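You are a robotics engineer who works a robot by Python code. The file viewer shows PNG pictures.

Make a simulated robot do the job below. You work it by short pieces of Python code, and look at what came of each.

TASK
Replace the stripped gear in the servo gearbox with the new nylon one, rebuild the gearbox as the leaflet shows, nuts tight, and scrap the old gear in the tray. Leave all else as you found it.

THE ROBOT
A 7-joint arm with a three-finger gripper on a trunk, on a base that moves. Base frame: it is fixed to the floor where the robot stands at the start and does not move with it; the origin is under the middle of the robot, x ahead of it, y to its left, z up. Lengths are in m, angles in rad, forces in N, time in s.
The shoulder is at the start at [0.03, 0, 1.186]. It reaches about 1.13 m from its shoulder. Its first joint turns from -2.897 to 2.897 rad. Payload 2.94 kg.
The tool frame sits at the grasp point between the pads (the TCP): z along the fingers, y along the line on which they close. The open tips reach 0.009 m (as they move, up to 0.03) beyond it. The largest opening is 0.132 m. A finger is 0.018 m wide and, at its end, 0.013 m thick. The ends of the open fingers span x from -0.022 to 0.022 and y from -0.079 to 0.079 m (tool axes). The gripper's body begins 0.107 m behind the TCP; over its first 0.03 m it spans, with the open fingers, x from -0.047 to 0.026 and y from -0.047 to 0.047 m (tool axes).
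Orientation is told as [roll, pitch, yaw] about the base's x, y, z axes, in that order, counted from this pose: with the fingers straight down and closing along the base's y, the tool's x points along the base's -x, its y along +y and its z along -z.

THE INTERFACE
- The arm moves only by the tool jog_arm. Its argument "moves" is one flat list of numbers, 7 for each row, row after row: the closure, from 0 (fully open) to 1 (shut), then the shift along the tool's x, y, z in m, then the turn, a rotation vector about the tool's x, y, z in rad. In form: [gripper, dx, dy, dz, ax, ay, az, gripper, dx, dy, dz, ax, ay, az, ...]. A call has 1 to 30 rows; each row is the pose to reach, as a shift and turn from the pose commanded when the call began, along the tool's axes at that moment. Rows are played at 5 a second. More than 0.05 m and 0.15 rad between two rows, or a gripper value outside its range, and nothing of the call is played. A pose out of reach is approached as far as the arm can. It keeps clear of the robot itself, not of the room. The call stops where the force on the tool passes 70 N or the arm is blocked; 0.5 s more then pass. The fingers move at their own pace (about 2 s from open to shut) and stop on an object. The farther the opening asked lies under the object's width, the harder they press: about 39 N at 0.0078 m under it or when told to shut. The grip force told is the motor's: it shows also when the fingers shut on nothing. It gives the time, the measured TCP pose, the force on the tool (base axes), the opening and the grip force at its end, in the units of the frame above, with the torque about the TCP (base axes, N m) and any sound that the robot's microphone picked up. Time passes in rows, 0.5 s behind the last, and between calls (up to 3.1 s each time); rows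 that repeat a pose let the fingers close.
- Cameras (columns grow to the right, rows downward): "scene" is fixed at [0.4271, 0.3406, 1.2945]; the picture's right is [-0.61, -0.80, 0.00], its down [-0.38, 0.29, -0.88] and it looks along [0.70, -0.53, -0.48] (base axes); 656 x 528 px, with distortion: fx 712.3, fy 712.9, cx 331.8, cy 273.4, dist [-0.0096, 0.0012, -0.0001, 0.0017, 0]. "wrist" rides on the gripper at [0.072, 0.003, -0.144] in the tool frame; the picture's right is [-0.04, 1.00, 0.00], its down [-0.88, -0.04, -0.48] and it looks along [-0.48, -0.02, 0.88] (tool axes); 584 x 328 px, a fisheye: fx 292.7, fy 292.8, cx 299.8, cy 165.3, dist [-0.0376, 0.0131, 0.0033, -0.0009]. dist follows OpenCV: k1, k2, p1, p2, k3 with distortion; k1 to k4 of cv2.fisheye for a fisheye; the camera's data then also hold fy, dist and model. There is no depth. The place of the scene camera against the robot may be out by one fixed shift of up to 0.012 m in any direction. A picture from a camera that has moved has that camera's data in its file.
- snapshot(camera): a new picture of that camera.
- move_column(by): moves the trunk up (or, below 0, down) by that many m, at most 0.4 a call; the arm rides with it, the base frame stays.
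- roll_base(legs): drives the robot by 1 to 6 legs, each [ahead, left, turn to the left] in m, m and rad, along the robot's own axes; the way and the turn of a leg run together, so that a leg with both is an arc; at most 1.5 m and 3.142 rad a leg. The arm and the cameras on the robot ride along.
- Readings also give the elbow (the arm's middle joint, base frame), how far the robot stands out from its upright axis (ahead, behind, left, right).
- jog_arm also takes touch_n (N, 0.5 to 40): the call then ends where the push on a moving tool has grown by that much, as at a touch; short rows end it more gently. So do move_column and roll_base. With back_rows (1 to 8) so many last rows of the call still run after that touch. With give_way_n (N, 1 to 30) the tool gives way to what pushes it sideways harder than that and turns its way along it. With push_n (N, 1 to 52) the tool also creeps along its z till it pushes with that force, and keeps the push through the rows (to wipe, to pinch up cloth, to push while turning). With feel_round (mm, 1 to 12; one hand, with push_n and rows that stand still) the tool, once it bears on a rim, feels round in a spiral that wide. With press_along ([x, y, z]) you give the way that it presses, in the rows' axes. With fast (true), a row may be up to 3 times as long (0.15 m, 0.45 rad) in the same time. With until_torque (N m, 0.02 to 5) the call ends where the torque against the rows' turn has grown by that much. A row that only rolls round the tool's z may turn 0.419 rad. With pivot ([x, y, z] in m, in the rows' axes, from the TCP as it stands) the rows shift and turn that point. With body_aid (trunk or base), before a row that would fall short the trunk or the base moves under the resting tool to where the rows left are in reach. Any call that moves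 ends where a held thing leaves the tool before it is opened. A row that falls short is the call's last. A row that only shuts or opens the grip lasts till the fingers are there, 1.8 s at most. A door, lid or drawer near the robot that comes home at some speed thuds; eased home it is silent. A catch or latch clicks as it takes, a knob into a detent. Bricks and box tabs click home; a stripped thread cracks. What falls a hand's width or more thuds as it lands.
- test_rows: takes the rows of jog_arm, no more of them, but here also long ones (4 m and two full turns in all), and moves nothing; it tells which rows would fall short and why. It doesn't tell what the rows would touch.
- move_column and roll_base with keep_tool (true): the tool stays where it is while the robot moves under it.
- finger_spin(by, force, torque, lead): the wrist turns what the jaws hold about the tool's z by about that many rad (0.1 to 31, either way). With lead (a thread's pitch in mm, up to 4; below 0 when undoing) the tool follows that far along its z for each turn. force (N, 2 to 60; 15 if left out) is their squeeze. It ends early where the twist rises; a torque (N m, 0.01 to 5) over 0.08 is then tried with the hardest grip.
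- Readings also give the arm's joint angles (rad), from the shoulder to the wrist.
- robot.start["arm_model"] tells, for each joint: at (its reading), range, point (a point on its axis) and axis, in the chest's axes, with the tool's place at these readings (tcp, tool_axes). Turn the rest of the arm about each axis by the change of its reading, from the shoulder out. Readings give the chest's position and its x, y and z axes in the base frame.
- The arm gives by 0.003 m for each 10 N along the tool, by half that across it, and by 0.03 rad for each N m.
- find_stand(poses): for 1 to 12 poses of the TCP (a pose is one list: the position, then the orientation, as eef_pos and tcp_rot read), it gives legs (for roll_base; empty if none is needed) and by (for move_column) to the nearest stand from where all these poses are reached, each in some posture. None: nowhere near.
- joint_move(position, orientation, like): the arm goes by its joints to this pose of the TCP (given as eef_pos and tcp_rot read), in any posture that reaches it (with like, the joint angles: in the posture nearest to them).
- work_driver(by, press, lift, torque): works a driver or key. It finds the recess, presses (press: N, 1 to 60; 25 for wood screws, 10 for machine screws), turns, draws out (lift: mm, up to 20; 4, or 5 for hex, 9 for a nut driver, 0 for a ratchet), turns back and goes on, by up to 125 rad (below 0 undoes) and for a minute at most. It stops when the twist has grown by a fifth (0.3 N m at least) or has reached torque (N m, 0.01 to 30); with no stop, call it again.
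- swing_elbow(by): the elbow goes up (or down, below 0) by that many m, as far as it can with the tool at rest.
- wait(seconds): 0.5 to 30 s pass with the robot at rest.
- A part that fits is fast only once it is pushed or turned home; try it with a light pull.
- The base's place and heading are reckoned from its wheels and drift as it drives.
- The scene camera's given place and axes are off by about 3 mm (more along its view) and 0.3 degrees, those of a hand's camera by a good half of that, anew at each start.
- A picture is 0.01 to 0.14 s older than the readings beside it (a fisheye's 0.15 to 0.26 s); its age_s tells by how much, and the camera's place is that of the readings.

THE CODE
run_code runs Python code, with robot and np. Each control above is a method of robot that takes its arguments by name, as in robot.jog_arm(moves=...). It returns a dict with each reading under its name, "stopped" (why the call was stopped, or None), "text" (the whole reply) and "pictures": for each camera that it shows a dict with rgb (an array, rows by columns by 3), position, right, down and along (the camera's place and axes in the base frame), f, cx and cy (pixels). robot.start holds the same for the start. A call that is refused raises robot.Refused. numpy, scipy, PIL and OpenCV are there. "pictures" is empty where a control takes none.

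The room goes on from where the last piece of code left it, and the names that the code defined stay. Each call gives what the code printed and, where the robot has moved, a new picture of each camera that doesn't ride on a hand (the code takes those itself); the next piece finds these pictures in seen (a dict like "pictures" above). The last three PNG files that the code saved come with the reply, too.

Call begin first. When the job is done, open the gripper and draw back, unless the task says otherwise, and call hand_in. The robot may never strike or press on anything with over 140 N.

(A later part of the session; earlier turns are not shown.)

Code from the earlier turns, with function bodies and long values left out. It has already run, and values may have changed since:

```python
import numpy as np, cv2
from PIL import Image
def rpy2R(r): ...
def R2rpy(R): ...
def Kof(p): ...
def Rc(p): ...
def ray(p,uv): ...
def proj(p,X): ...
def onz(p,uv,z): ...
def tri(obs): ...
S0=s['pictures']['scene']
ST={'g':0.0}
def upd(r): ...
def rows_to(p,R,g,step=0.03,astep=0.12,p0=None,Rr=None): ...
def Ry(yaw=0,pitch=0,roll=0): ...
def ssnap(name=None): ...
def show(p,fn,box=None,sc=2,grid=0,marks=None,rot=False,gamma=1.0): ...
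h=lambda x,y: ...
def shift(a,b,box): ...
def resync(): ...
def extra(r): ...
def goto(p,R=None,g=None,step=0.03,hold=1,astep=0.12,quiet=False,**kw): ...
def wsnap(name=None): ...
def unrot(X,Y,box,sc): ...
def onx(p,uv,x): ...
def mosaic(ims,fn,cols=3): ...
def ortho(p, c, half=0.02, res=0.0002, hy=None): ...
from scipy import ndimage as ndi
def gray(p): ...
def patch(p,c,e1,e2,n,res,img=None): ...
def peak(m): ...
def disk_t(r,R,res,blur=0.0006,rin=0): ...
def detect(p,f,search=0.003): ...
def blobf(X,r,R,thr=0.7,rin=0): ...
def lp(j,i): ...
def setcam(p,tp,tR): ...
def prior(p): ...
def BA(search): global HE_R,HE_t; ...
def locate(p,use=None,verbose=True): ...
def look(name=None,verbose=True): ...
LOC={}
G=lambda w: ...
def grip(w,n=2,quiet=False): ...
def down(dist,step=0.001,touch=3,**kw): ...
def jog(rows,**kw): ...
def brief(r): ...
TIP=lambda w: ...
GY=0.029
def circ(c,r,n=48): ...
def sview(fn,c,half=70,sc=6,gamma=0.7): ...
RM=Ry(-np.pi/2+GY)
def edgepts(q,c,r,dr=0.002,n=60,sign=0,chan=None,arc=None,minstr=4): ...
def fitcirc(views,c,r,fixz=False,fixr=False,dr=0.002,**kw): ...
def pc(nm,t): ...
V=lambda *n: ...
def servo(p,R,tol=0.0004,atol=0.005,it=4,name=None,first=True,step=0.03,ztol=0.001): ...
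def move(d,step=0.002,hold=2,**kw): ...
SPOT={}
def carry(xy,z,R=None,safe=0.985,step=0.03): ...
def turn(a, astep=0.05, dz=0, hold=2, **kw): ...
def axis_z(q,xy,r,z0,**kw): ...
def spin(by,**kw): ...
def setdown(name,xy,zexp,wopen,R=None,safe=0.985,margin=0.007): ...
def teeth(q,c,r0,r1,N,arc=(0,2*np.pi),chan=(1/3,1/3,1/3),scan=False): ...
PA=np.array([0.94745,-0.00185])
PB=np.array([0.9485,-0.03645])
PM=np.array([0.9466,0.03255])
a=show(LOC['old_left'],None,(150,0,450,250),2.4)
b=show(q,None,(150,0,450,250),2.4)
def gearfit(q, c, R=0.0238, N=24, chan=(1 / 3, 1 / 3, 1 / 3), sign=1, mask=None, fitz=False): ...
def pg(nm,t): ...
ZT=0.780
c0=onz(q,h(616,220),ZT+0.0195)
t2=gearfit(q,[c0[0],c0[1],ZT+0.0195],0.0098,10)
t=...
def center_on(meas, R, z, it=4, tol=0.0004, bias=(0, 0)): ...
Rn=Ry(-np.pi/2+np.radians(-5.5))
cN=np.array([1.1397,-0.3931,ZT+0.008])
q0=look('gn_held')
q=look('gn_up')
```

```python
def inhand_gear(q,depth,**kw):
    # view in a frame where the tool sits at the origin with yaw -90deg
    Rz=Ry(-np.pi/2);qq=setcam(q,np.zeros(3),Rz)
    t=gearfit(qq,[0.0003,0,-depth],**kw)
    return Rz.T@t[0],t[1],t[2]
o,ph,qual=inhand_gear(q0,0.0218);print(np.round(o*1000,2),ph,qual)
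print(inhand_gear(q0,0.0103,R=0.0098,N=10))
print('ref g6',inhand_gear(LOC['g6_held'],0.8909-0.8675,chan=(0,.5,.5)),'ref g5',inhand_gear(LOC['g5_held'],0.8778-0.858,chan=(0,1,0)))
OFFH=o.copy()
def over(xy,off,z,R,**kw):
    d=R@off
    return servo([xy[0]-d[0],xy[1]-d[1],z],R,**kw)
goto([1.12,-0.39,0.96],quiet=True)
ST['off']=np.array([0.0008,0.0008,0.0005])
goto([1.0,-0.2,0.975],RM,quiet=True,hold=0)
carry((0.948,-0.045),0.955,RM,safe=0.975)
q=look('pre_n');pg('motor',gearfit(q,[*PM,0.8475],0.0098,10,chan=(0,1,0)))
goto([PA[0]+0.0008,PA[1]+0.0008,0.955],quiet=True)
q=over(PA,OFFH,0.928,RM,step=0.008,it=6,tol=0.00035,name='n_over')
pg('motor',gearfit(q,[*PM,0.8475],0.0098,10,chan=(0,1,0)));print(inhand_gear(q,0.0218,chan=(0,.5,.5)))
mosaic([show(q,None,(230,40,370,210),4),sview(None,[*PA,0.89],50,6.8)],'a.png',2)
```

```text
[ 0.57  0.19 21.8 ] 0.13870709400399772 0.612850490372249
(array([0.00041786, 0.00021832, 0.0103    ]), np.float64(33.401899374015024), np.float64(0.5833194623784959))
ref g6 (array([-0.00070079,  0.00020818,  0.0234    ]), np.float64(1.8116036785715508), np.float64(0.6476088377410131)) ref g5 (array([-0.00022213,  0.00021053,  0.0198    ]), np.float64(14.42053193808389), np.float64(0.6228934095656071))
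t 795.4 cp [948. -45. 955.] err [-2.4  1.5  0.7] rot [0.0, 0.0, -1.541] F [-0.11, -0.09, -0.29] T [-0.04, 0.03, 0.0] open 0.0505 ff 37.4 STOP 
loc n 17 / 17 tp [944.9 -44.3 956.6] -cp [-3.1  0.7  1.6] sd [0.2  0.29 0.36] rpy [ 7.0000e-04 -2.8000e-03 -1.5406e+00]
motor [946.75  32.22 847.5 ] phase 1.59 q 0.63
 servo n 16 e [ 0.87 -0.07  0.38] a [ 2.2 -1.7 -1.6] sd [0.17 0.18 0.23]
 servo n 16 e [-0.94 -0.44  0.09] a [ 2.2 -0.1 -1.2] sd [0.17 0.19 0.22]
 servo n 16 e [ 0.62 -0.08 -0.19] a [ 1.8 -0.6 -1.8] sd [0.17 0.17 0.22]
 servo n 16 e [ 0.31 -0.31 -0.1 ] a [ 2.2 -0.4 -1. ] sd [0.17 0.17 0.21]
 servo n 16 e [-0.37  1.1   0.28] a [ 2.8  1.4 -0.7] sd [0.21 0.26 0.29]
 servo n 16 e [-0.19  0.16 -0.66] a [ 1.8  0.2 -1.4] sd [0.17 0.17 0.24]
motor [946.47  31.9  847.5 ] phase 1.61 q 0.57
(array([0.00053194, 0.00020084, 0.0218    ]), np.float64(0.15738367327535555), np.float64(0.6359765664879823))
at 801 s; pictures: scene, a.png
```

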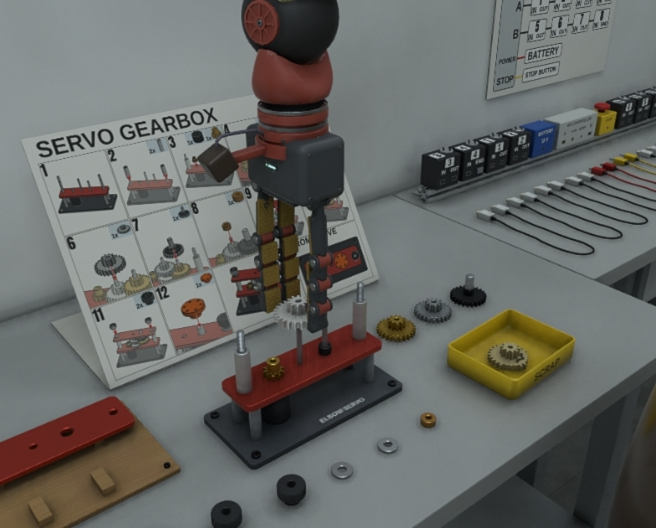

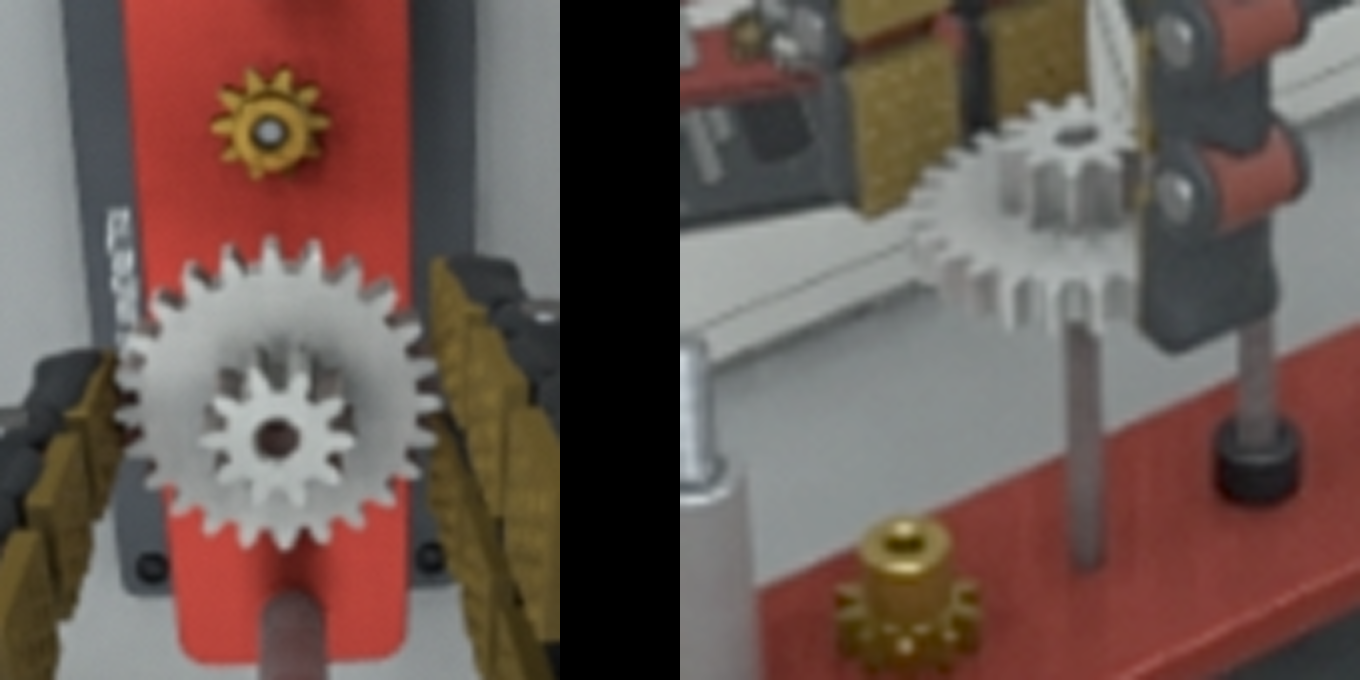

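```python
r=down(0.014,0.0007,3.0)
r=move([0,0,0],hold=2)
q=look();print(inhand_gear(q,0.0218,chan=(0,.5,.5)))
mosaic([show(q,None,(230,40,370,210),4),sview(None,[*PA,0.88],50,6.8)],'a.png',2)
```

```text
t 804.1 cp [948.6  -1.5 923.4] err [-1.6 -0.8  0. ] rot [0.002, -0.002, -1.541] F [-0.6, -0.1, 0.3] T [0.02, 0.03, 0.0] open 0.0505 ff 36.6 STOP stopped in row 11: the force on the tool changed by as much as was asked; the commanded pose now lies on the r
t 804.7 cp [948.6  -1.5 923.4] err [-1.5 -0.8  0. ] rot [0.002, 0.0, -1.541] F [-0.3, -0.3, 0.39] T [-0.03, -0.01, 0.02] open 0.0505 ff 37.4 STOP 
loc n 16 / 18 tp [947.6  -2.3 923.6] -cp [-1.  -0.8  0.2] sd [0.16 0.16 0.22] rpy [ 3.0000e-04 -2.2000e-03 -1.5401e+00]
(array([0.0005264 , 0.00017874, 0.0218    ]), np.float64(0.1474367372789919), np.float64(0.641481818386445))
at 805 s; pictures: scene, a.png
```

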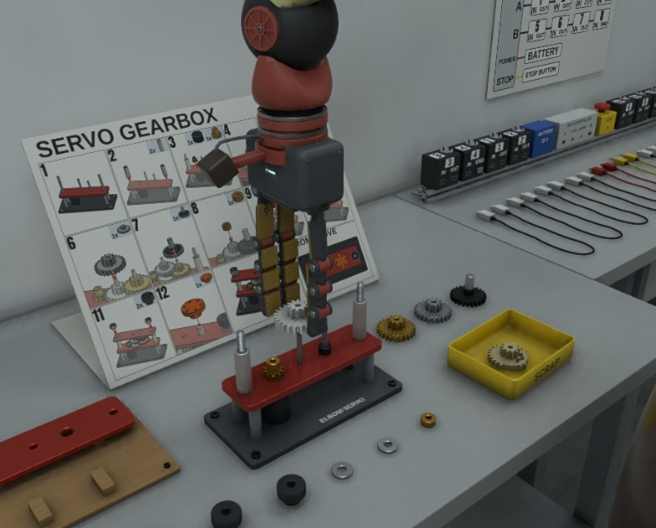

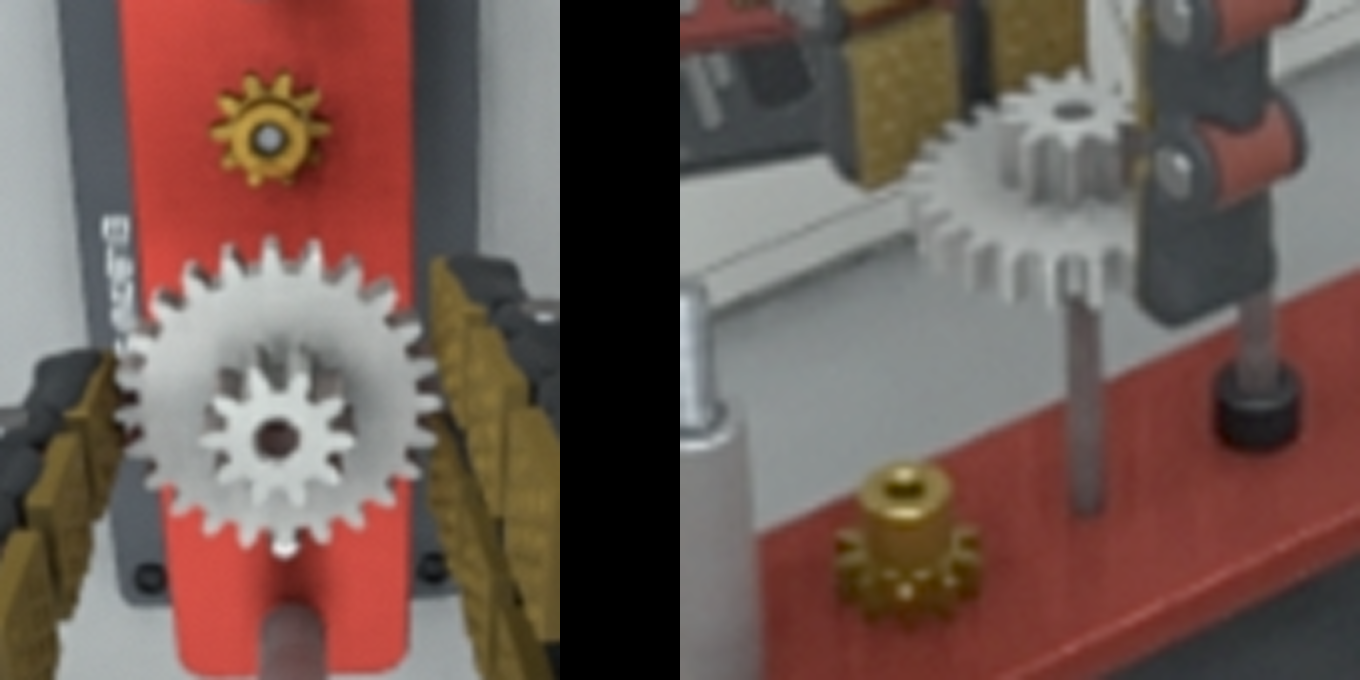

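```python
for i in range(3):
    r=move([0,0,-0.0006],hold=4)
    q=look()
    if r['mean force'][2]>5: break
```

```text
t 805.8 cp [948.6  -1.5 922.8] err [-1.3 -0.9  0.5] rot [0.0, -0.002, -1.541] F [-1.16, -1.04, 2.11] T [-0.08, 0.0, 0.03] open 0.0505 ff 37.0 STOP 
loc n 16 / 18 tp [947.7  -2.3 923.6] -cp [-0.9 -0.8  0.8] sd [0.16 0.18 0.23] rpy [-1.1000e-03 -3.0000e-03 -1.5404e+00]
t 806.9 cp [948.6  -1.5 922.2] err [-1.2  0.7  0.1] rot [0.0, -0.002, -1.541] F [-0.38, -0.92, 0.24] T [-0.01, 0.04, 0.01] open 0.0505 ff 37.2 STOP 
loc n 16 / 17 tp [947.5  -2.2 922.2] -cp [-1.1 -0.7 -0. ] sd [0.16 0.16 0.21] rpy [-1.5000e-03 -3.3000e-03 -1.5408e+00]
t 808.0 cp [948.6  -1.5 921.6] err [-1.3  0.7  0.3] rot [0.004, -0.004, -1.542] F [-0.08, -2.67, 0.49] T [-0.1, -0.01, 0.01] open 0.0505 ff 36.8 STOP 
loc n 16 / 17 tp [947.3  -2.1 922. ] -cp [-1.3 -0.6  0.4] sd [0.16 0.17 0.22] rpy [-1.0000e-04 -4.6000e-03 -1.5411e+00]
at 808 s; pictures: scene
```

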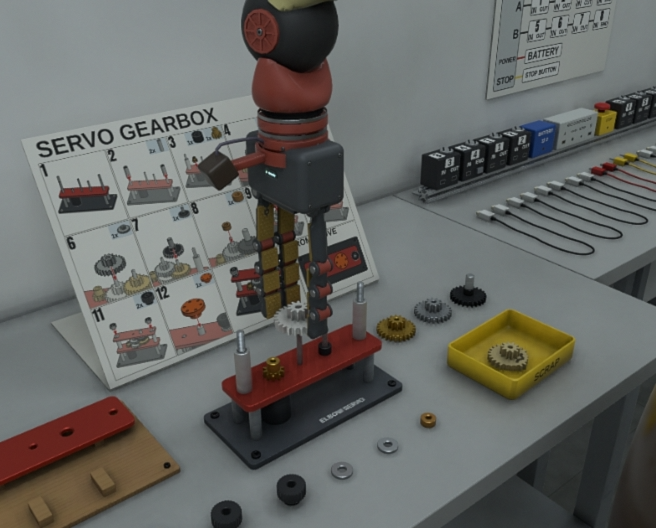

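```python
def mf(r): return np.array(r.get('mean force',r['force']),float)
def insert(dist,step=0.003,fmax=5,w=0.0,F=None,verbose=True):
    z0=ST['cp'][2];F=mf(ST['r']) if F is None else F
    while z0-ST['cp'][2]<dist-1e-5:
        dz=min(step,dist-(z0-ST['cp'][2]))
        if F[2]+w>2: dz=min(dz,0.0007)
        lat=np.clip(np.where(np.abs(F[:2])>0.7,F[:2],0)*0.00012,-0.0005,0.0005)
        r=goto(ST['cp']+np.r_[lat,-dz],step=0.001,hold=3,quiet=True);F=mf(r)
        if verbose: print('  z',round(ST['cp'][2]*1000,1),'xy',np.round(ST['cp'][:2]*1000,1),'F',F,'T',r['ft_torque'],r['stopped'] or '')
        if F[2]+w>fmax or r['stopped']: return False
    return True
ok=insert(0.040)
q=look();print(inhand_gear(q,0.0218,chan=(0,.5,.5)));pg('motor',gearfit(q,[*PM,0.8475],0.0098,10,chan=(0,1,0),mask=lambda a:np.sin(a)>-0.5));pg('wheel',gearfit(q,[*PA,q['tp'][2]-0.0218],chan=(0,.5,.5)))
mosaic([show(q,None,(230,40,370,210),4),sview(None,[*PA,0.86],50,6.8)],'a.png',2)
```

```text
z 918.6 xy [948.6  -1.8] F [-0.48 -0.98 -0.19] T [-0.02, -0.01, 0.0] 
  z 915.6 xy [948.6  -1.9] F [ 0.44 -0.46 -0.42] T [-0.01, -0.04, 0.04] 
  z 912.6 xy [948.6  -1.9] F [ 0.28  0.85 -0.23] T [0.01, 0.03, 0.01] 
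  z 909.6 xy [948.6  -1.8] F [-0.62 -0.98 -0.54] T [-0.01, 0.02, 0.03] 
  z 906.6 xy [948.6  -2. ] F [-0.04  0.14 -0.46] T [0.07, 0.01, -0.02] 
  z 903.6 xy [948.6  -2. ] F [-0.26 -0.92 -0.16] T [-0.02, -0.02, 0.02] 
  z 900.6 xy [948.6  -2.1] F [ 0.14  0.89 -0.24] T [0.0, -0.01, 0.03] 
  z 897.6 xy [948.6  -2. ] F [ 0.81 -1.38 -0.03] T [0.03, -0.05, 0.0] 
  z 894.6 xy [948.7  -2.1] F [-0.02  0.15 -0.19] T [-0.01, 0.04, 0.01] 
  z 891.6 xy [948.7  -2.1] F [0.49 2.14 0.17] T [0.08, -0.01, 0.0] 
  z 888.6 xy [948.7  -1.9] F [ 0.31 -0.02  0.22] T [0.02, 0.0, -0.02] 
  z 885.6 xy [948.7  -1.9] F [-0.05  0.3  -0.05] T [0.03, 0.0, -0.01] 
  z 882.6 xy [948.7  -1.9] F [ 0.99 -0.35  0.04] T [0.0, -0.04, -0.02] 
  z 881.6 xy [948.8  -1.9] F [ 0.18 -0.2  -0.23] T [0.03, 0.01, 0.0] 
loc n 11 / 11 tp [947.3  -2.6 882. ] -cp [-1.5 -0.8  0.4] sd [0.23 0.27 0.41] rpy [ 4.0000e-04 -2.7000e-03 -1.5407e+00]
(array([0.00057867, 0.00018374, 0.0218    ]), np.float64(0.0647262902712257), np.float64(0.6410350317323277))
motor [946.63  31.99 847.5 ] phase 1.92 q 0.63
wheel [947.49  -2.1  860.21] phase 1.78 q 0.64
at 829 s; pictures: scene, a.png
```

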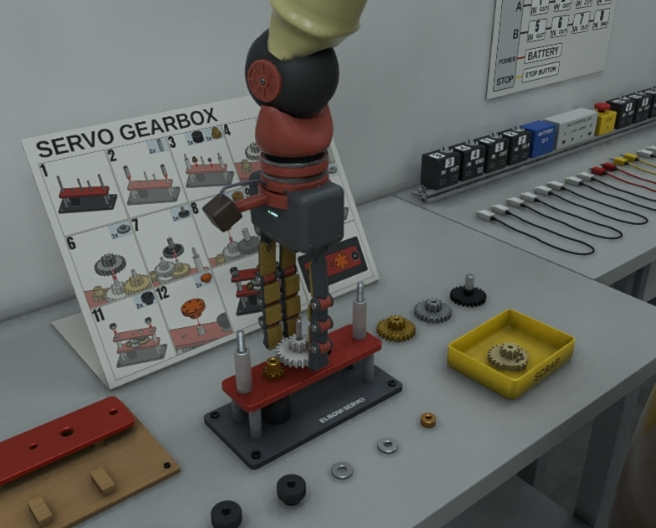

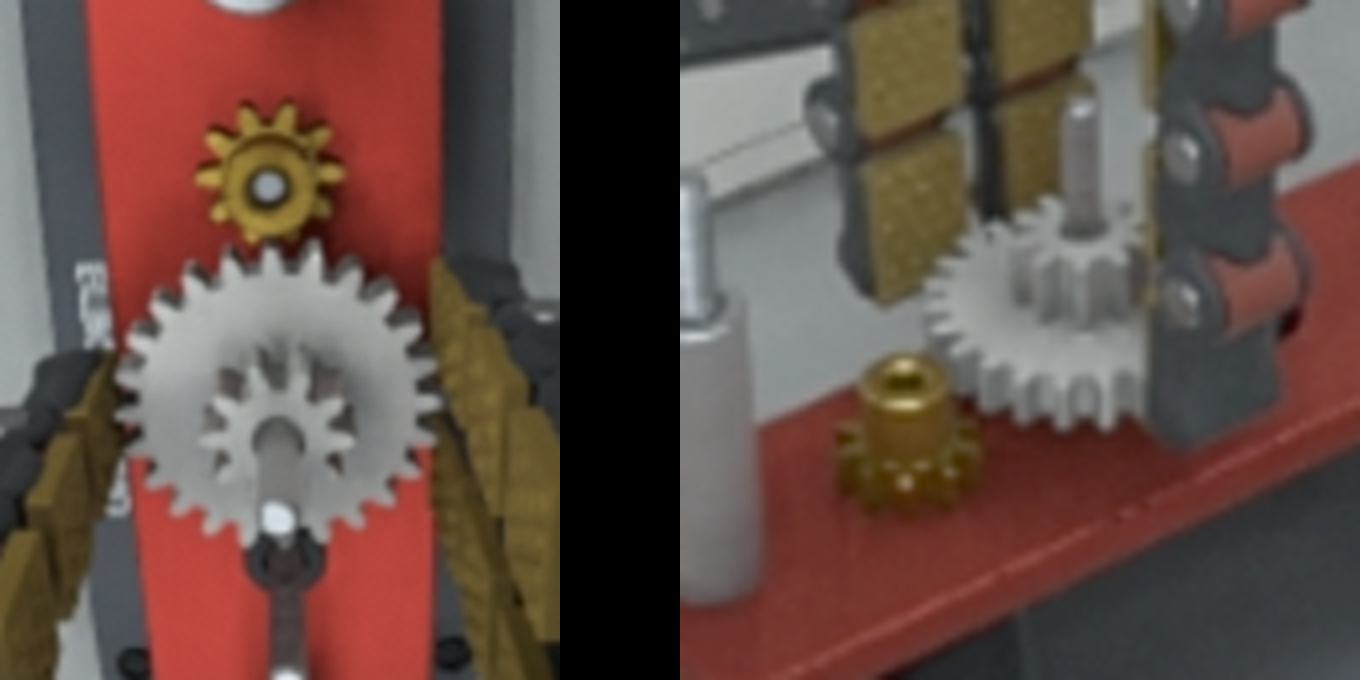

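```python
ok=insert(0.016,step=0.002,fmax=4)
q=look('n_seat');print(inhand_gear(q,0.0218,chan=(0,.5,.5)))
mosaic([show(q,None,(230,40,370,210),4),sview(None,[*PA,0.86],50,6.8)],'a.png',2)
```

```text
z 879.6 xy [948.8  -1.9] F [ 0.25 -0.39 -0.15] T [0.02, -0.02, 0.01] 
  z 877.6 xy [948.8  -1.9] F [-1.01 -0.36  0.38] T [0.0, 0.01, 0.0] 
  z 875.6 xy [948.7  -1.9] F [-1.33  0.47  0.11] T [-0.03, -0.01, 0.01] 
  z 873.6 xy [948.5  -1.9] F [-0.78 -1.09  0.28] T [-0.05, 0.01, -0.02] 
  z 871.6 xy [948.4  -2. ] F [-0.94 -1.52 -0.13] T [-0.05, -0.01, 0.02] 
  z 869.6 xy [948.3  -2.2] F [ 1.24 -0.1   0.09] T [0.02, -0.02, -0.01] 
  z 867.6 xy [948.5  -2.2] F [-1.56 -0.75  7.28] T [0.01, 0.08, 0.01] 
loc n 11 / 11 tp [947.7  -2.5 867.9] -cp [-0.8 -0.3  0.3] sd [0.3  0.25 0.27] rpy [ 0.004  -0.0041 -1.5433]
(array([0.00056292, 0.00023756, 0.0218    ]), np.float64(0.14902451038873765), np.float64(0.6161694074803006))
at 838 s; pictures: scene, a.png
```

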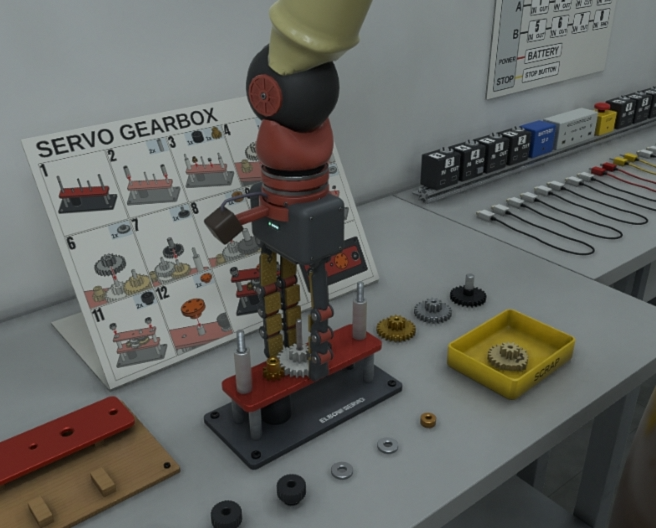

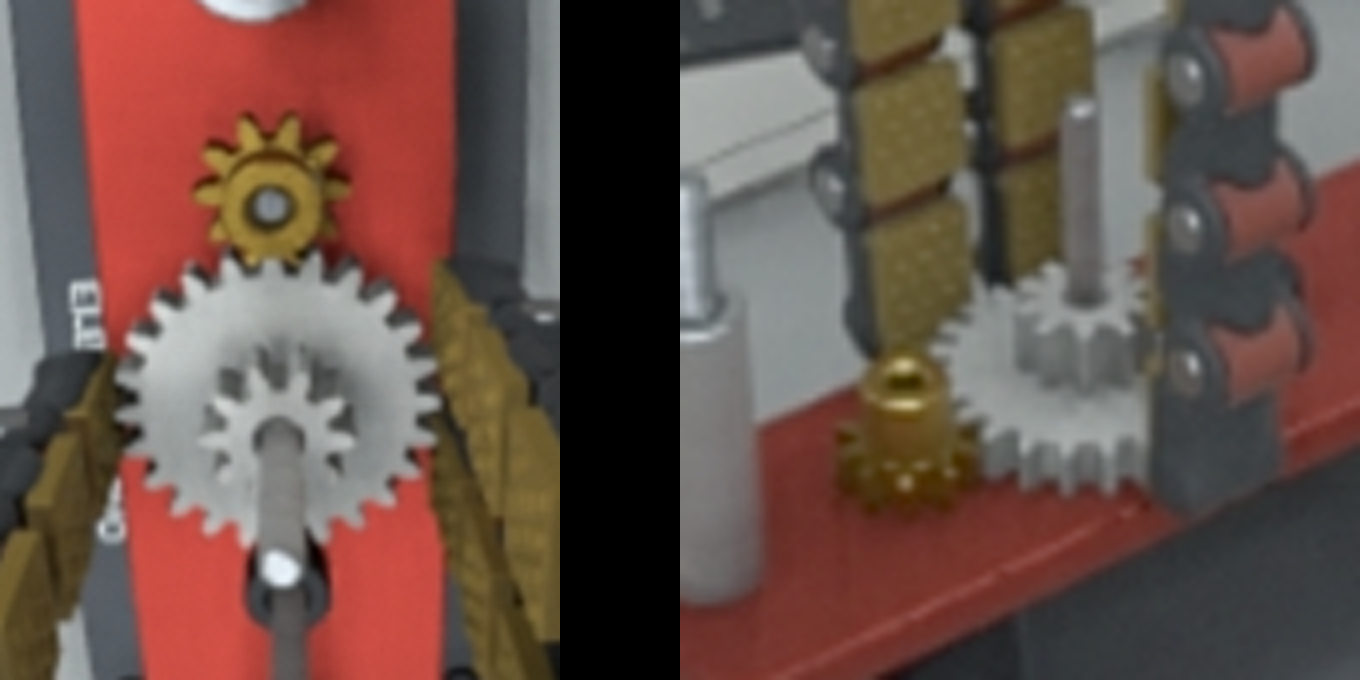

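```python
move([0,0,0.0016],hold=2)
grip(0.053,quiet=True);grip(0.063)
move([0,0,0.05],step=0.005,quiet=True)
goto([0.9485,-0.05,0.945],RM,hold=2,quiet=True)
q=look('after4')
t=gearfit(q,[*PA,0.847],chan=(0,.5,.5));pg('wheel4',t)
t=gearfit(q,[*PA,0.8585],0.0098,10);pg('pinion4',t);PH4=t[1]
a=ortho(q,[0.947,-0.01,0.848],0.035,0.00015,0.06)[0]
b=sview(None,[*PA,0.86],50,4.6)
def pickgear(name,chan,yaw0=GY,tag=None):
    p0=SPOT[name][0]
    carry(p0[:2],0.84,RM,safe=0.975)
    q=look(verbose=False);c=np.array([q['tp'][0],q['tp'][1],ZT+0.008])
    t=gearfit(q,c,chan=chan);t=gearfit(q,t[0],chan=chan);pg(name,t);c=t[0]
    ph=(t[1]+7.5)%15-7.5
    R=Ry(-np.pi/2+np.radians(ph))
    goto(ST['cp'],R,quiet=True);grip(0.06,quiet=True)
    q,c=center_on(lambda q:gearfit(q,c,chan=chan)[0],R,0.8145,bias=(0.0002,0))
    r=down(0.008,0.0005,1.5)
    r=move([0,0,0.0003],hold=2)
    grip(0.055,quiet=True);r=grip(0.042,3)
    q0=look(name+'_held2',verbose=False)
    r=move([0,0,0.02],step=0.002)
    q=look(name+'_up2',verbose=False);print('   slip px',shift(q0,q,(268,125,285,160)))
    o=inhand_gear(q0,0.0218,chan=chan);print(o,inhand_gear(q,0.0218,chan=chan))
    return o,[show(k,None,(230,60,370,210),3) for k in (q0,q)]
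o5,ims=pickgear('g5',(0.5,0.5,-0.5))
mosaic([a,b]+ims,'a.png',2)
```

```text
t 838.7 cp [948.5  -2.2 869.2] err [0.2 0.7 1.4] rot [0.001, -0.003, -1.538] F [-0.76, -0.3, 2.89] T [0.03, 0.07, 0.0] open 0.0505 ff 36.9 STOP 
t 840.6 cp [948.5  -2.2 869.2] err [-0.6  0.4 -1.3] rot [-0.002, -0.003, -1.541] F [0.14, 0.28, 0.39] T [-0.04, 0.0, 0.03] open 0.0633 ff 0.0 STOP 
loc n 17 / 17 tp [947.7 -49.6 943.7] -cp [-0.8  0.4 -1.3] sd [0.19 0.25 0.26] rpy [-0.0022 -0.0022 -1.5385]
wheel4 [947.75  -2.28 847.  ] phase 1.82 q 0.66
pinion4 [947.68  -2.54 858.5 ] phase 35.11 q 0.59
t 849.2 cp [1000. -190.  840.] err [-0.4 -1.  -0.7] rot [-0.002, -0.003, -1.541] F [0.16, -0.15, -1.14] T [0.0, 0.06, -0.03] open 0.0633 ff 0.0 STOP 
g5 [ 999.44 -190.55  788.  ] phase 1.11 q 0.64
 centre e [ 1.44 -0.4   0.  ] tp [ 997.6 -190.3  840.3] rpy [-7.4000e-03 -1.0000e-03 -1.5547e+00]
 centre e [ 0.5  -0.02  0.  ] tp [ 999.  -190.8  813.2] rpy [-3.5000e-03 -1.0000e-03 -1.5526e+00]
 centre e [-0.91 -0.31  0.  ] tp [1000.4 -190.4  814.1] rpy [-2.0000e-03 -9.0000e-04 -1.5538e+00]
 centre e [ 0.49 -0.09  0.  ] tp [ 999.  -190.7  813.4] rpy [-3.5000e-03 -9.0000e-04 -1.5531e+00]
t 857.5 cp [1001.2 -190.6  808.8] err [-2.  0.  0.] rot [-0.002, -0.003, -1.554] F [1.2, -0.6, 1.2] T [-0.01, -0.04, 0.03] open 0.0601 ff 0.1 STOP stopped in row 13: the force on the tool changed by as much as was asked; the commanded pose now lies on the r
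t 858.1 cp [1001.2 -190.6  809.1] err [-2.   0.1 -0.3] rot [-0.002, -0.003, -1.554] F [-0.36, 0.08, 0.86] T [0.05, 0.0, 0.02] open 0.0601 ff 0.2 STOP 
t 860.7 cp [1001.2 -190.6  809.1] err [-2.7  0.4  0.9] rot [-0.002, -0.003, -1.552] F [0.87, -0.28, 1.82] T [0.02, -0.03, 0.01] open 0.0505 ff 37.8 STOP 
t 863.4 cp [1001.2 -190.6  829.1] err [-2.   0.5  0.4] rot [-0.002, -0.003, -1.552] F [0.17, 0.31, -0.97] T [-0.02, 0.0, 0.0] open 0.0505 ff 37.0 STOP 
   slip px [ 0.01 -0.01]
(array([0.00033021, 0.00023669, 0.0218    ]), np.float64(0.10538808030023272), np.float64(0.6454848007074747)) (array([0.00031176, 0.00022722, 0.0218    ]), np.float64(0.11702607071012439), np.float64(0.6407712015853816))
at 863 s; pictures: scene, a.png
```

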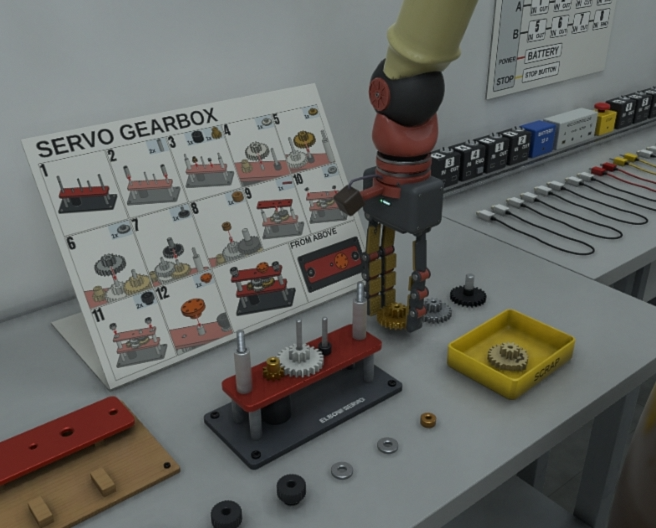

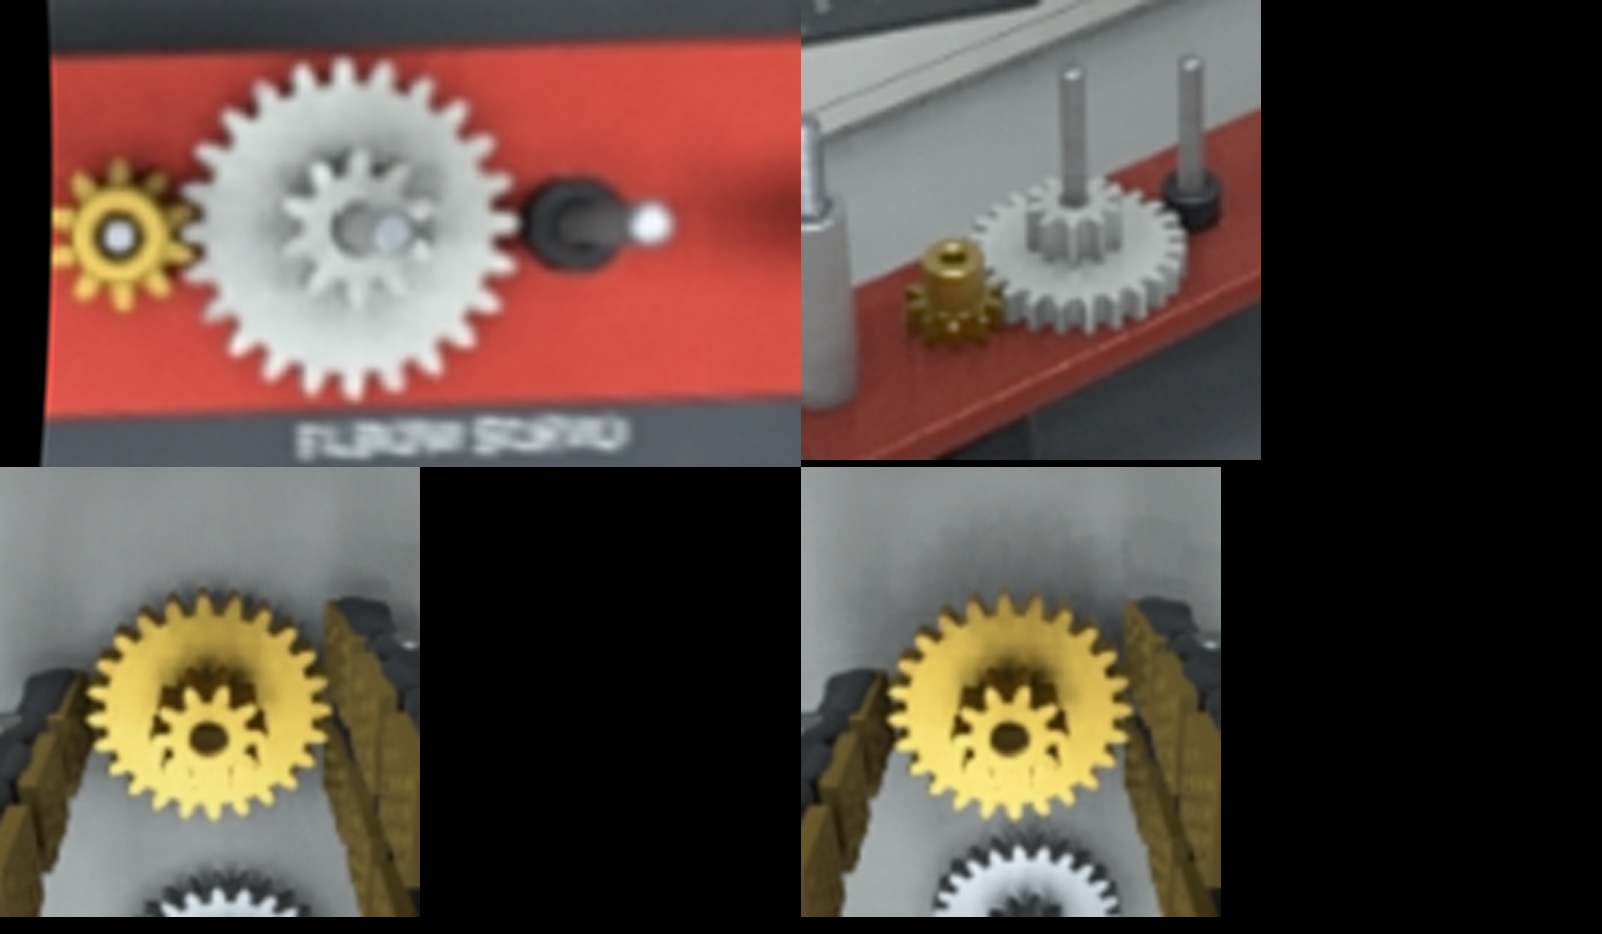

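```python
PA=np.array([0.9475,-0.0021]);PB=np.array([0.94855,-0.0366])
R5=Ry(-np.pi/2+np.radians(2.6))
ST['off']=np.array([0.001,0.0,0.0005])
carry(PB+ST['off'][:2],0.945,R5,safe=0.975)
q=over(PB,o5[0],0.935,R5,step=0.008,it=2)
q=over(PB,o5[0],0.918,R5,step=0.005,it=6,tol=0.0003,name='g5_over')
r=move([0,0,0],hold=2);w5=-mf(r)[2]
ok=insert(0.009,step=0.0012,fmax=4.5,w=w5)
q=look();print(inhand_gear(q,0.0218,chan=(0.5,.5,-.5)))
mosaic([show(q,None,(230,40,370,210),4),sview(None,[*PB,0.875],50,6.8)],'a.png',2)
```

```text
t 868.2 cp [949.6 -36.6 945. ] err [-1.3  1.1  1.6] rot [0.003, 0.002, -1.526] F [0.2, -0.02, -1.91] T [0.0, -0.01, 0.03] open 0.0505 ff 37.4 STOP 
 servo n 17 e [ 1.08 -0.13 -0.84] a [-0.8  2.4  1.7] sd [0.18 0.26 0.35]
 servo n 17 e [ 0.3   0.19 -0.28] a [-0.7  2.1  1.9] sd [0.17 0.26 0.34]
 servo n 15 e [-1.2   0.47  0.34] a [-1.1  1.   1.5] sd [0.18 0.25 0.36]
 servo n 15 e [ 1.01 -0.19 -0.27] a [-0.7  1.5  2. ] sd [0.18 0.26 0.37]
 servo n 15 e [ 0.14 -0.43  0.15] a [-0.7  2.   1.9] sd [0.18 0.26 0.36]
 servo n 14 e [-0.63  0.73  0.48] a [-0.5  2.   3.1] sd [0.21 0.26 0.38]
 servo n 15 e [ 0.7  -0.16 -0.58] a [-0.6  2.4  1.9] sd [0.19 0.26 0.37]
 servo n 15 e [ 0.35 -0.25 -0.46] a [-0.7  2.5  1.7] sd [0.18 0.26 0.37]
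t 876.0 cp [950.4 -36.5 917.6] err [-1.4  0.6  0.9] rot [0.003, 0.0, -1.526] F [-0.15, -0.15, -1.2] T [-0.01, -0.02, -0.02] open 0.0505 ff 37.3 STOP 
  z 916.4 xy [950.4 -36.5] F [ 0.19 -0.24 -1.07] T [0.02, 0.03, 0.01] 
  z 915.2 xy [950.4 -36.5] F [-0.22 -0.12 -1.57] T [0.01, 0.0, -0.01] 
  z 914.0 xy [950.4 -36.5] F [ 0.06  0.17 -1.52] T [0.0, 0.04, 0.0] 
  z 912.8 xy [950.4 -36.5] F [ 0.03 -0.27 -1.12] T [0.01, -0.02, -0.01] 
  z 911.6 xy [950.4 -36.5] F [-0.05 -1.2  -1.32] T [0.01, 0.04, 0.03] 
  z 910.4 xy [950.4 -36.6] F [-0.64 -0.88 -1.72] T [-0.02, 0.02, -0.01] 
  z 909.2 xy [950.4 -36.7] F [-1.16 -0.62 -1.5 ] T [-0.06, 0.06, -0.03] 
  z 908.6 xy [950.2 -36.7] F [-0.47 -0.09 -1.2 ] T [0.03, -0.01, -0.05] 
loc n 15 / 15 tp [948.6 -37.  909.2] -cp [-1.7 -0.3  0.6] sd [0.17 0.24 0.36] rpy [ 2.1000e-03  1.5000e-03 -1.5273e+00]
(array([0.00026849, 0.00022001, 0.0218    ]), np.float64(0.11425828766517006), np.float64(0.636522748854098))
at 885 s; pictures: scene, a.png
```

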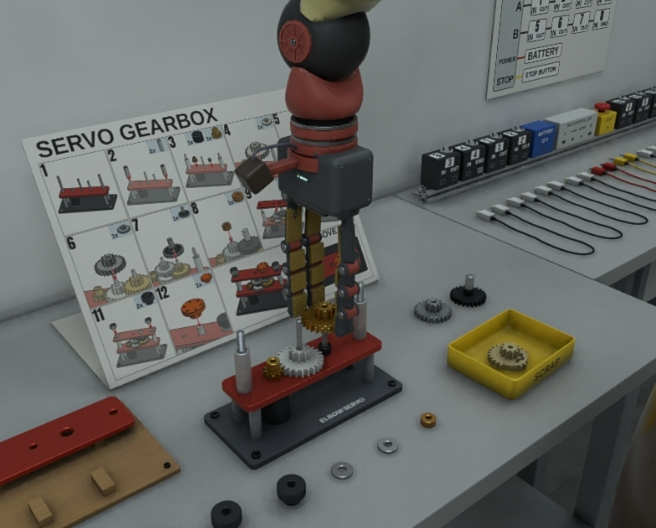

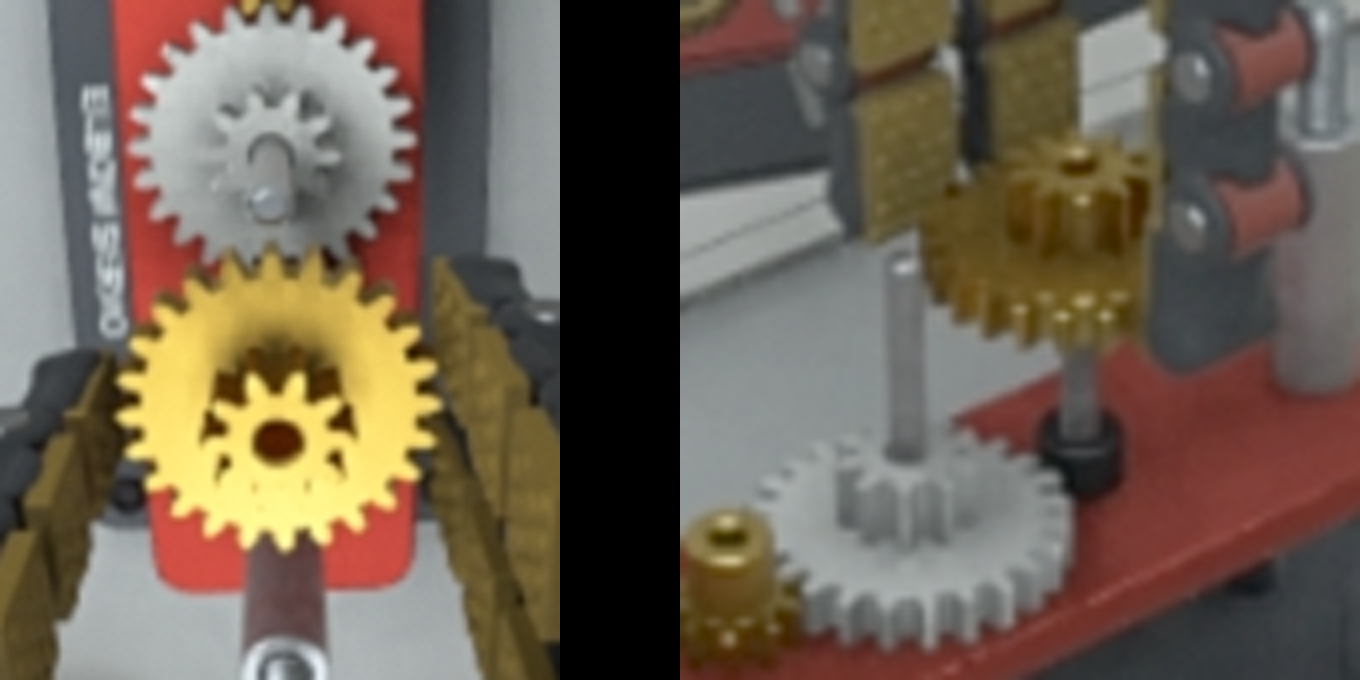

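```python
ok=insert(0.017,step=0.003,fmax=4,w=w5)
if ok: ok=insert(0.016,step=0.0015,fmax=3.5,w=w5)
q=look('g5_seat');print(inhand_gear(q,0.0218,chan=(0.5,.5,-.5)))
mosaic([show(q,None,(230,40,370,210),4),sview(None,[*PB,0.865],50,6.8)],'a.png',2)
```

```text
z 905.6 xy [950.2 -36.7] F [-0.96 -0.18 -1.08] T [-0.03, 0.06, -0.01] 
  z 902.6 xy [950.1 -36.7] F [-0.57  1.1  -0.79] T [0.01, 0.01, -0.02] 
  z 899.6 xy [950.1 -36.6] F [-1.04  0.56 -1.35] T [0.0, 0.04, 0.01] 
  z 896.6 xy [950.  -36.6] F [ 0.33 -0.87 -1.25] T [-0.04, -0.01, -0.02] 
  z 893.6 xy [950.  -36.7] F [-0.23 -0.13 -1.23] T [0.03, 0.0, -0.02] 
  z 891.6 xy [950.  -36.7] F [-0.95 -0.14 -1.56] T [-0.01, 0.06, 0.02] 
  z 890.1 xy [949.9 -36.7] F [-0.09 -0.8  -1.5 ] T [-0.04, -0.05, -0.02] 
  z 888.6 xy [949.9 -36.8] F [-0.03 -0.29 -1.31] T [0.01, -0.03, -0.01] 
  z 887.1 xy [949.9 -36.8] F [ 0.05 -0.02 -1.43] T [0.01, 0.0, 0.0] 
  z 885.6 xy [949.9 -36.8] F [-1.14  0.01 -1.27] T [-0.04, 0.07, 0.0] 
  z 884.1 xy [949.7 -36.8] F [-1.36 -0.06 -1.42] T [-0.02, 0.08, -0.02] 
  z 882.6 xy [949.6 -36.8] F [-0.39  1.34 -1.18] T [-0.02, -0.01, 0.02] 
  z 881.1 xy [949.6 -36.6] F [-0.09  0.24 -1.45] T [0.01, -0.01, -0.03] 
  z 879.6 xy [949.6 -36.6] F [-0.19  2.12 -0.97] T [0.05, 0.01, 0.0] 
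  z 878.1 xy [949.6 -36.4] F [ 0.23 -1.13  3.44] T [-0.03, -0.02, 0.0] 
loc n 13 / 13 tp [947.9 -37.  879.7] -cp [-1.7 -0.6  1.6] sd [0.17 0.25 0.36] rpy [ 2.8000e-03  1.0000e-04 -1.5272e+00]
(array([0.00023762, 0.00021672, 0.0218    ]), np.float64(0.1368711970888874), np.float64(0.6203956413437315))
at 903 s; pictures: scene, a.png
```

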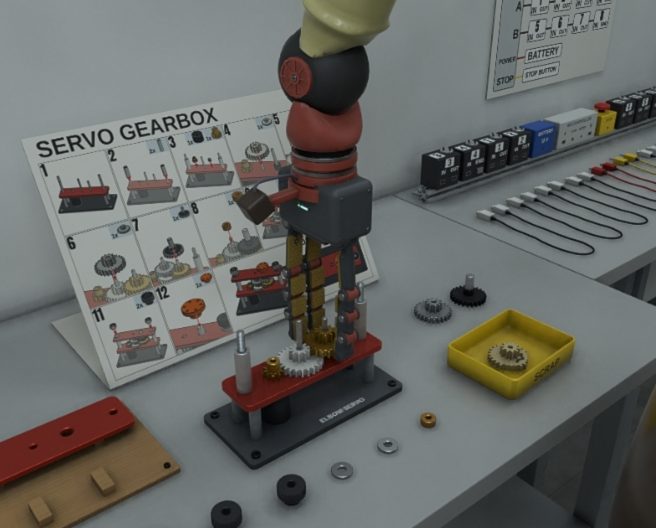

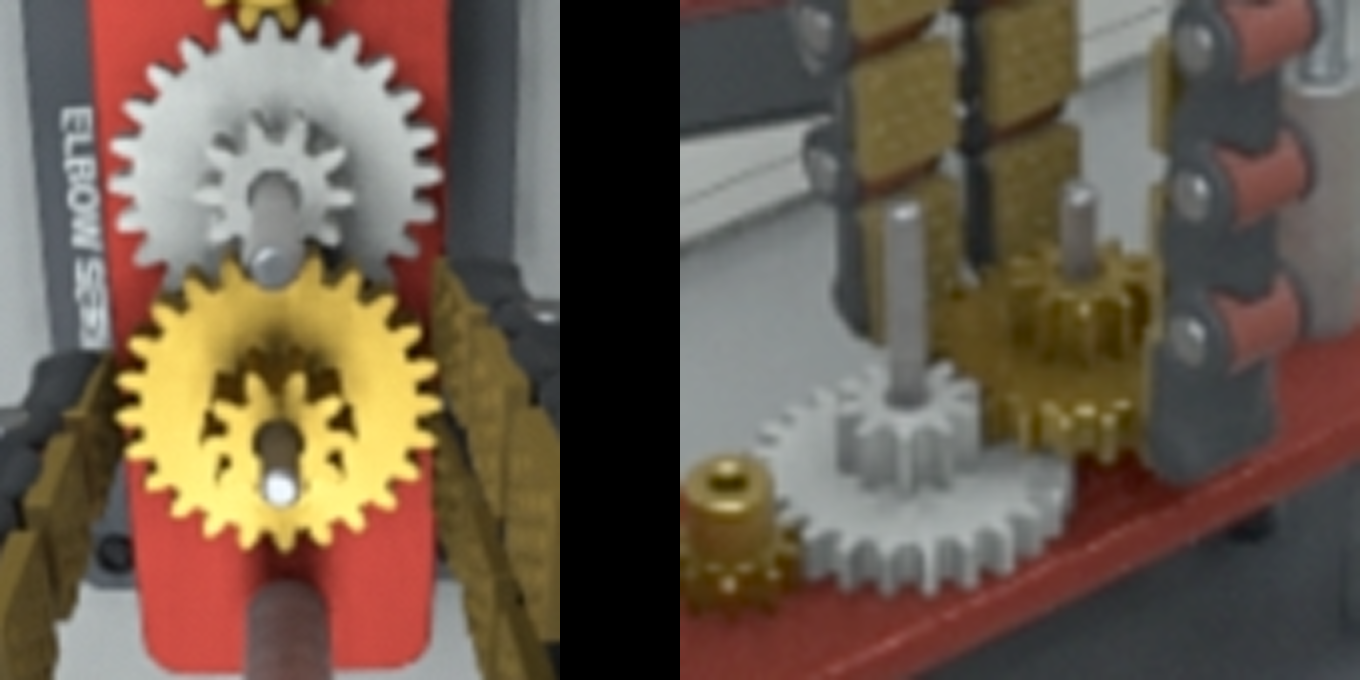

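```python
move([0,0,0.0008],hold=2)
grip(0.053,quiet=True);grip(0.063)
move([0,0,0.05],step=0.005,quiet=True)
goto([0.9495,-0.08,0.945],RM,hold=2,quiet=True)
q=look('after5')
t=gearfit(q,[*PB,0.8578],chan=(.5,.5,-.5));pg('wheel5',t);PH5W=t[1]
t=gearfit(q,[*PB,0.8693],0.0098,10,chan=(.5,.5,-.5));pg('pinion5',t);PH5=t[1]
a=ortho(q,[0.947,-0.02,0.858],0.035,0.00015,0.06)[0]
b=sview(None,[*PB,0.865],50,4.6)
goto([0.9495,-0.045,0.93],RM,hold=2,quiet=True)
q=look('after5b')
t=gearfit(q,[*PB,0.8578],chan=(.5,.5,-.5));pg('wheel5',t)
t=gearfit(q,[*PB,0.8693],0.0098,10,chan=(.5,.5,-.5));pg('pinion5',t)
o6,ims=pickgear('g6',(1/3,1/3,1/3))
mosaic([a,b]+ims,'a.png',2)
```

```text
t 904.0 cp [949.6 -36.4 878.9] err [-1.   0.1  0.7] rot [0.001, 0.0, -1.526] F [-1.24, -0.6, 2.26] T [0.0, 0.01, -0.03] open 0.0505 ff 37.5 STOP 
t 906.1 cp [949.6 -36.4 878.9] err [-1.2  0.5 -1.2] rot [0.0, -0.003, -1.528] F [0.0, -0.3, -0.18] T [-0.01, 0.02, -0.01] open 0.0626 ff 0.1 STOP 
loc n 15 / 16 tp [948.7 -78.6 943.2] -cp [-0.8  1.4 -1.8] sd [0.19 0.23 0.23] rpy [-1.3000e-03 -3.5000e-03 -1.5405e+00]
wheel5 [948.71 -36.45 857.8 ] phase 2.59 q 0.62
pinion5 [948.7  -37.07 869.3 ] phase 3.76 q 0.42
loc n 17 / 18 tp [948.5 -45.5 928.8] -cp [-1.  -0.5 -1.2] sd [0.18 0.22 0.21] rpy [-2.0000e-04 -2.9000e-03 -1.5406e+00]
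wheel5 [948.57 -36.66 857.8 ] phase 2.66 q 0.63
pinion5 [948.52 -36.88 869.3 ] phase 2.44 q 0.45
t 916.8 cp [1000. -260.  840.] err [-2.7  0.2  0.2] rot [-0.001, 0.001, -1.541] F [0.31, -0.37, -0.48] T [-0.02, 0.02, 0.0] open 0.0626 ff 0.1 STOP 
g6 [1001.83 -260.57  788.  ] phase 3.73 q 0.65
 centre e [ 4.72 -0.62  0.  ] tp [ 997.3 -259.9  839.5] rpy [-0.0033  0.     -1.5056]
 centre e [-0.97  0.29  0.  ] tp [1002.9 -260.6  814.1] rpy [-3.3000e-03 -3.0000e-04 -1.5064e+00]
 centre e [-0.73 -0.08  0.  ] tp [1002.6 -260.4  814.4] rpy [-3.0000e-03 -4.0000e-04 -1.5062e+00]
 centre e [-0.65 -0.06  0.  ] tp [1002.6 -260.3  814.5] rpy [-3.0000e-03 -3.0000e-04 -1.5063e+00]
t 924.6 cp [1003.5 -260.5  808.7] err [-1.9 -0.   0. ] rot [-0.005, 0.0, -1.506] F [0.1, -0.4, 0.0] T [0.01, -0.01, -0.03] open 0.0594 ff 0.1 STOP stopped in row 14: the force on the tool changed by as much as was asked; the commanded pose now lies on the r
t 925.2 cp [1003.5 -260.5  809. ] err [-1.9  0.1 -0.3] rot [-0.005, 0.0, -1.506] F [-0.01, -0.17, 0.08] T [0.0, -0.01, 0.03] open 0.0594 ff 0.2 STOP 
t 928.6 cp [1003.5 -260.5  809. ] err [-1.9  0.9  0.1] rot [-0.005, 0.0, -1.506] F [0.67, 0.21, 1.07] T [0.02, -0.04, -0.01] open 0.0499 ff 38.5 STOP 
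t 931.3 cp [1003.5 -260.5  829. ] err [-2.2  0.7 -0.1] rot [-0.005, 0.0, -1.507] F [0.06, -0.45, -1.15] T [0.03, -0.01, 0.01] open 0.0499 ff 38.3 STOP 
   slip px [0.02 0.02]
(array([-0.00021176,  0.0002031 ,  0.0218    ]), np.float64(14.88696047499264), np.float64(0.6557159504021074)) (array([-0.00025892,  0.00020748,  0.0218    ]), np.float64(14.894157027853353), np.float64(0.6457543426307508))
at 931 s; pictures: scene, a.png
```

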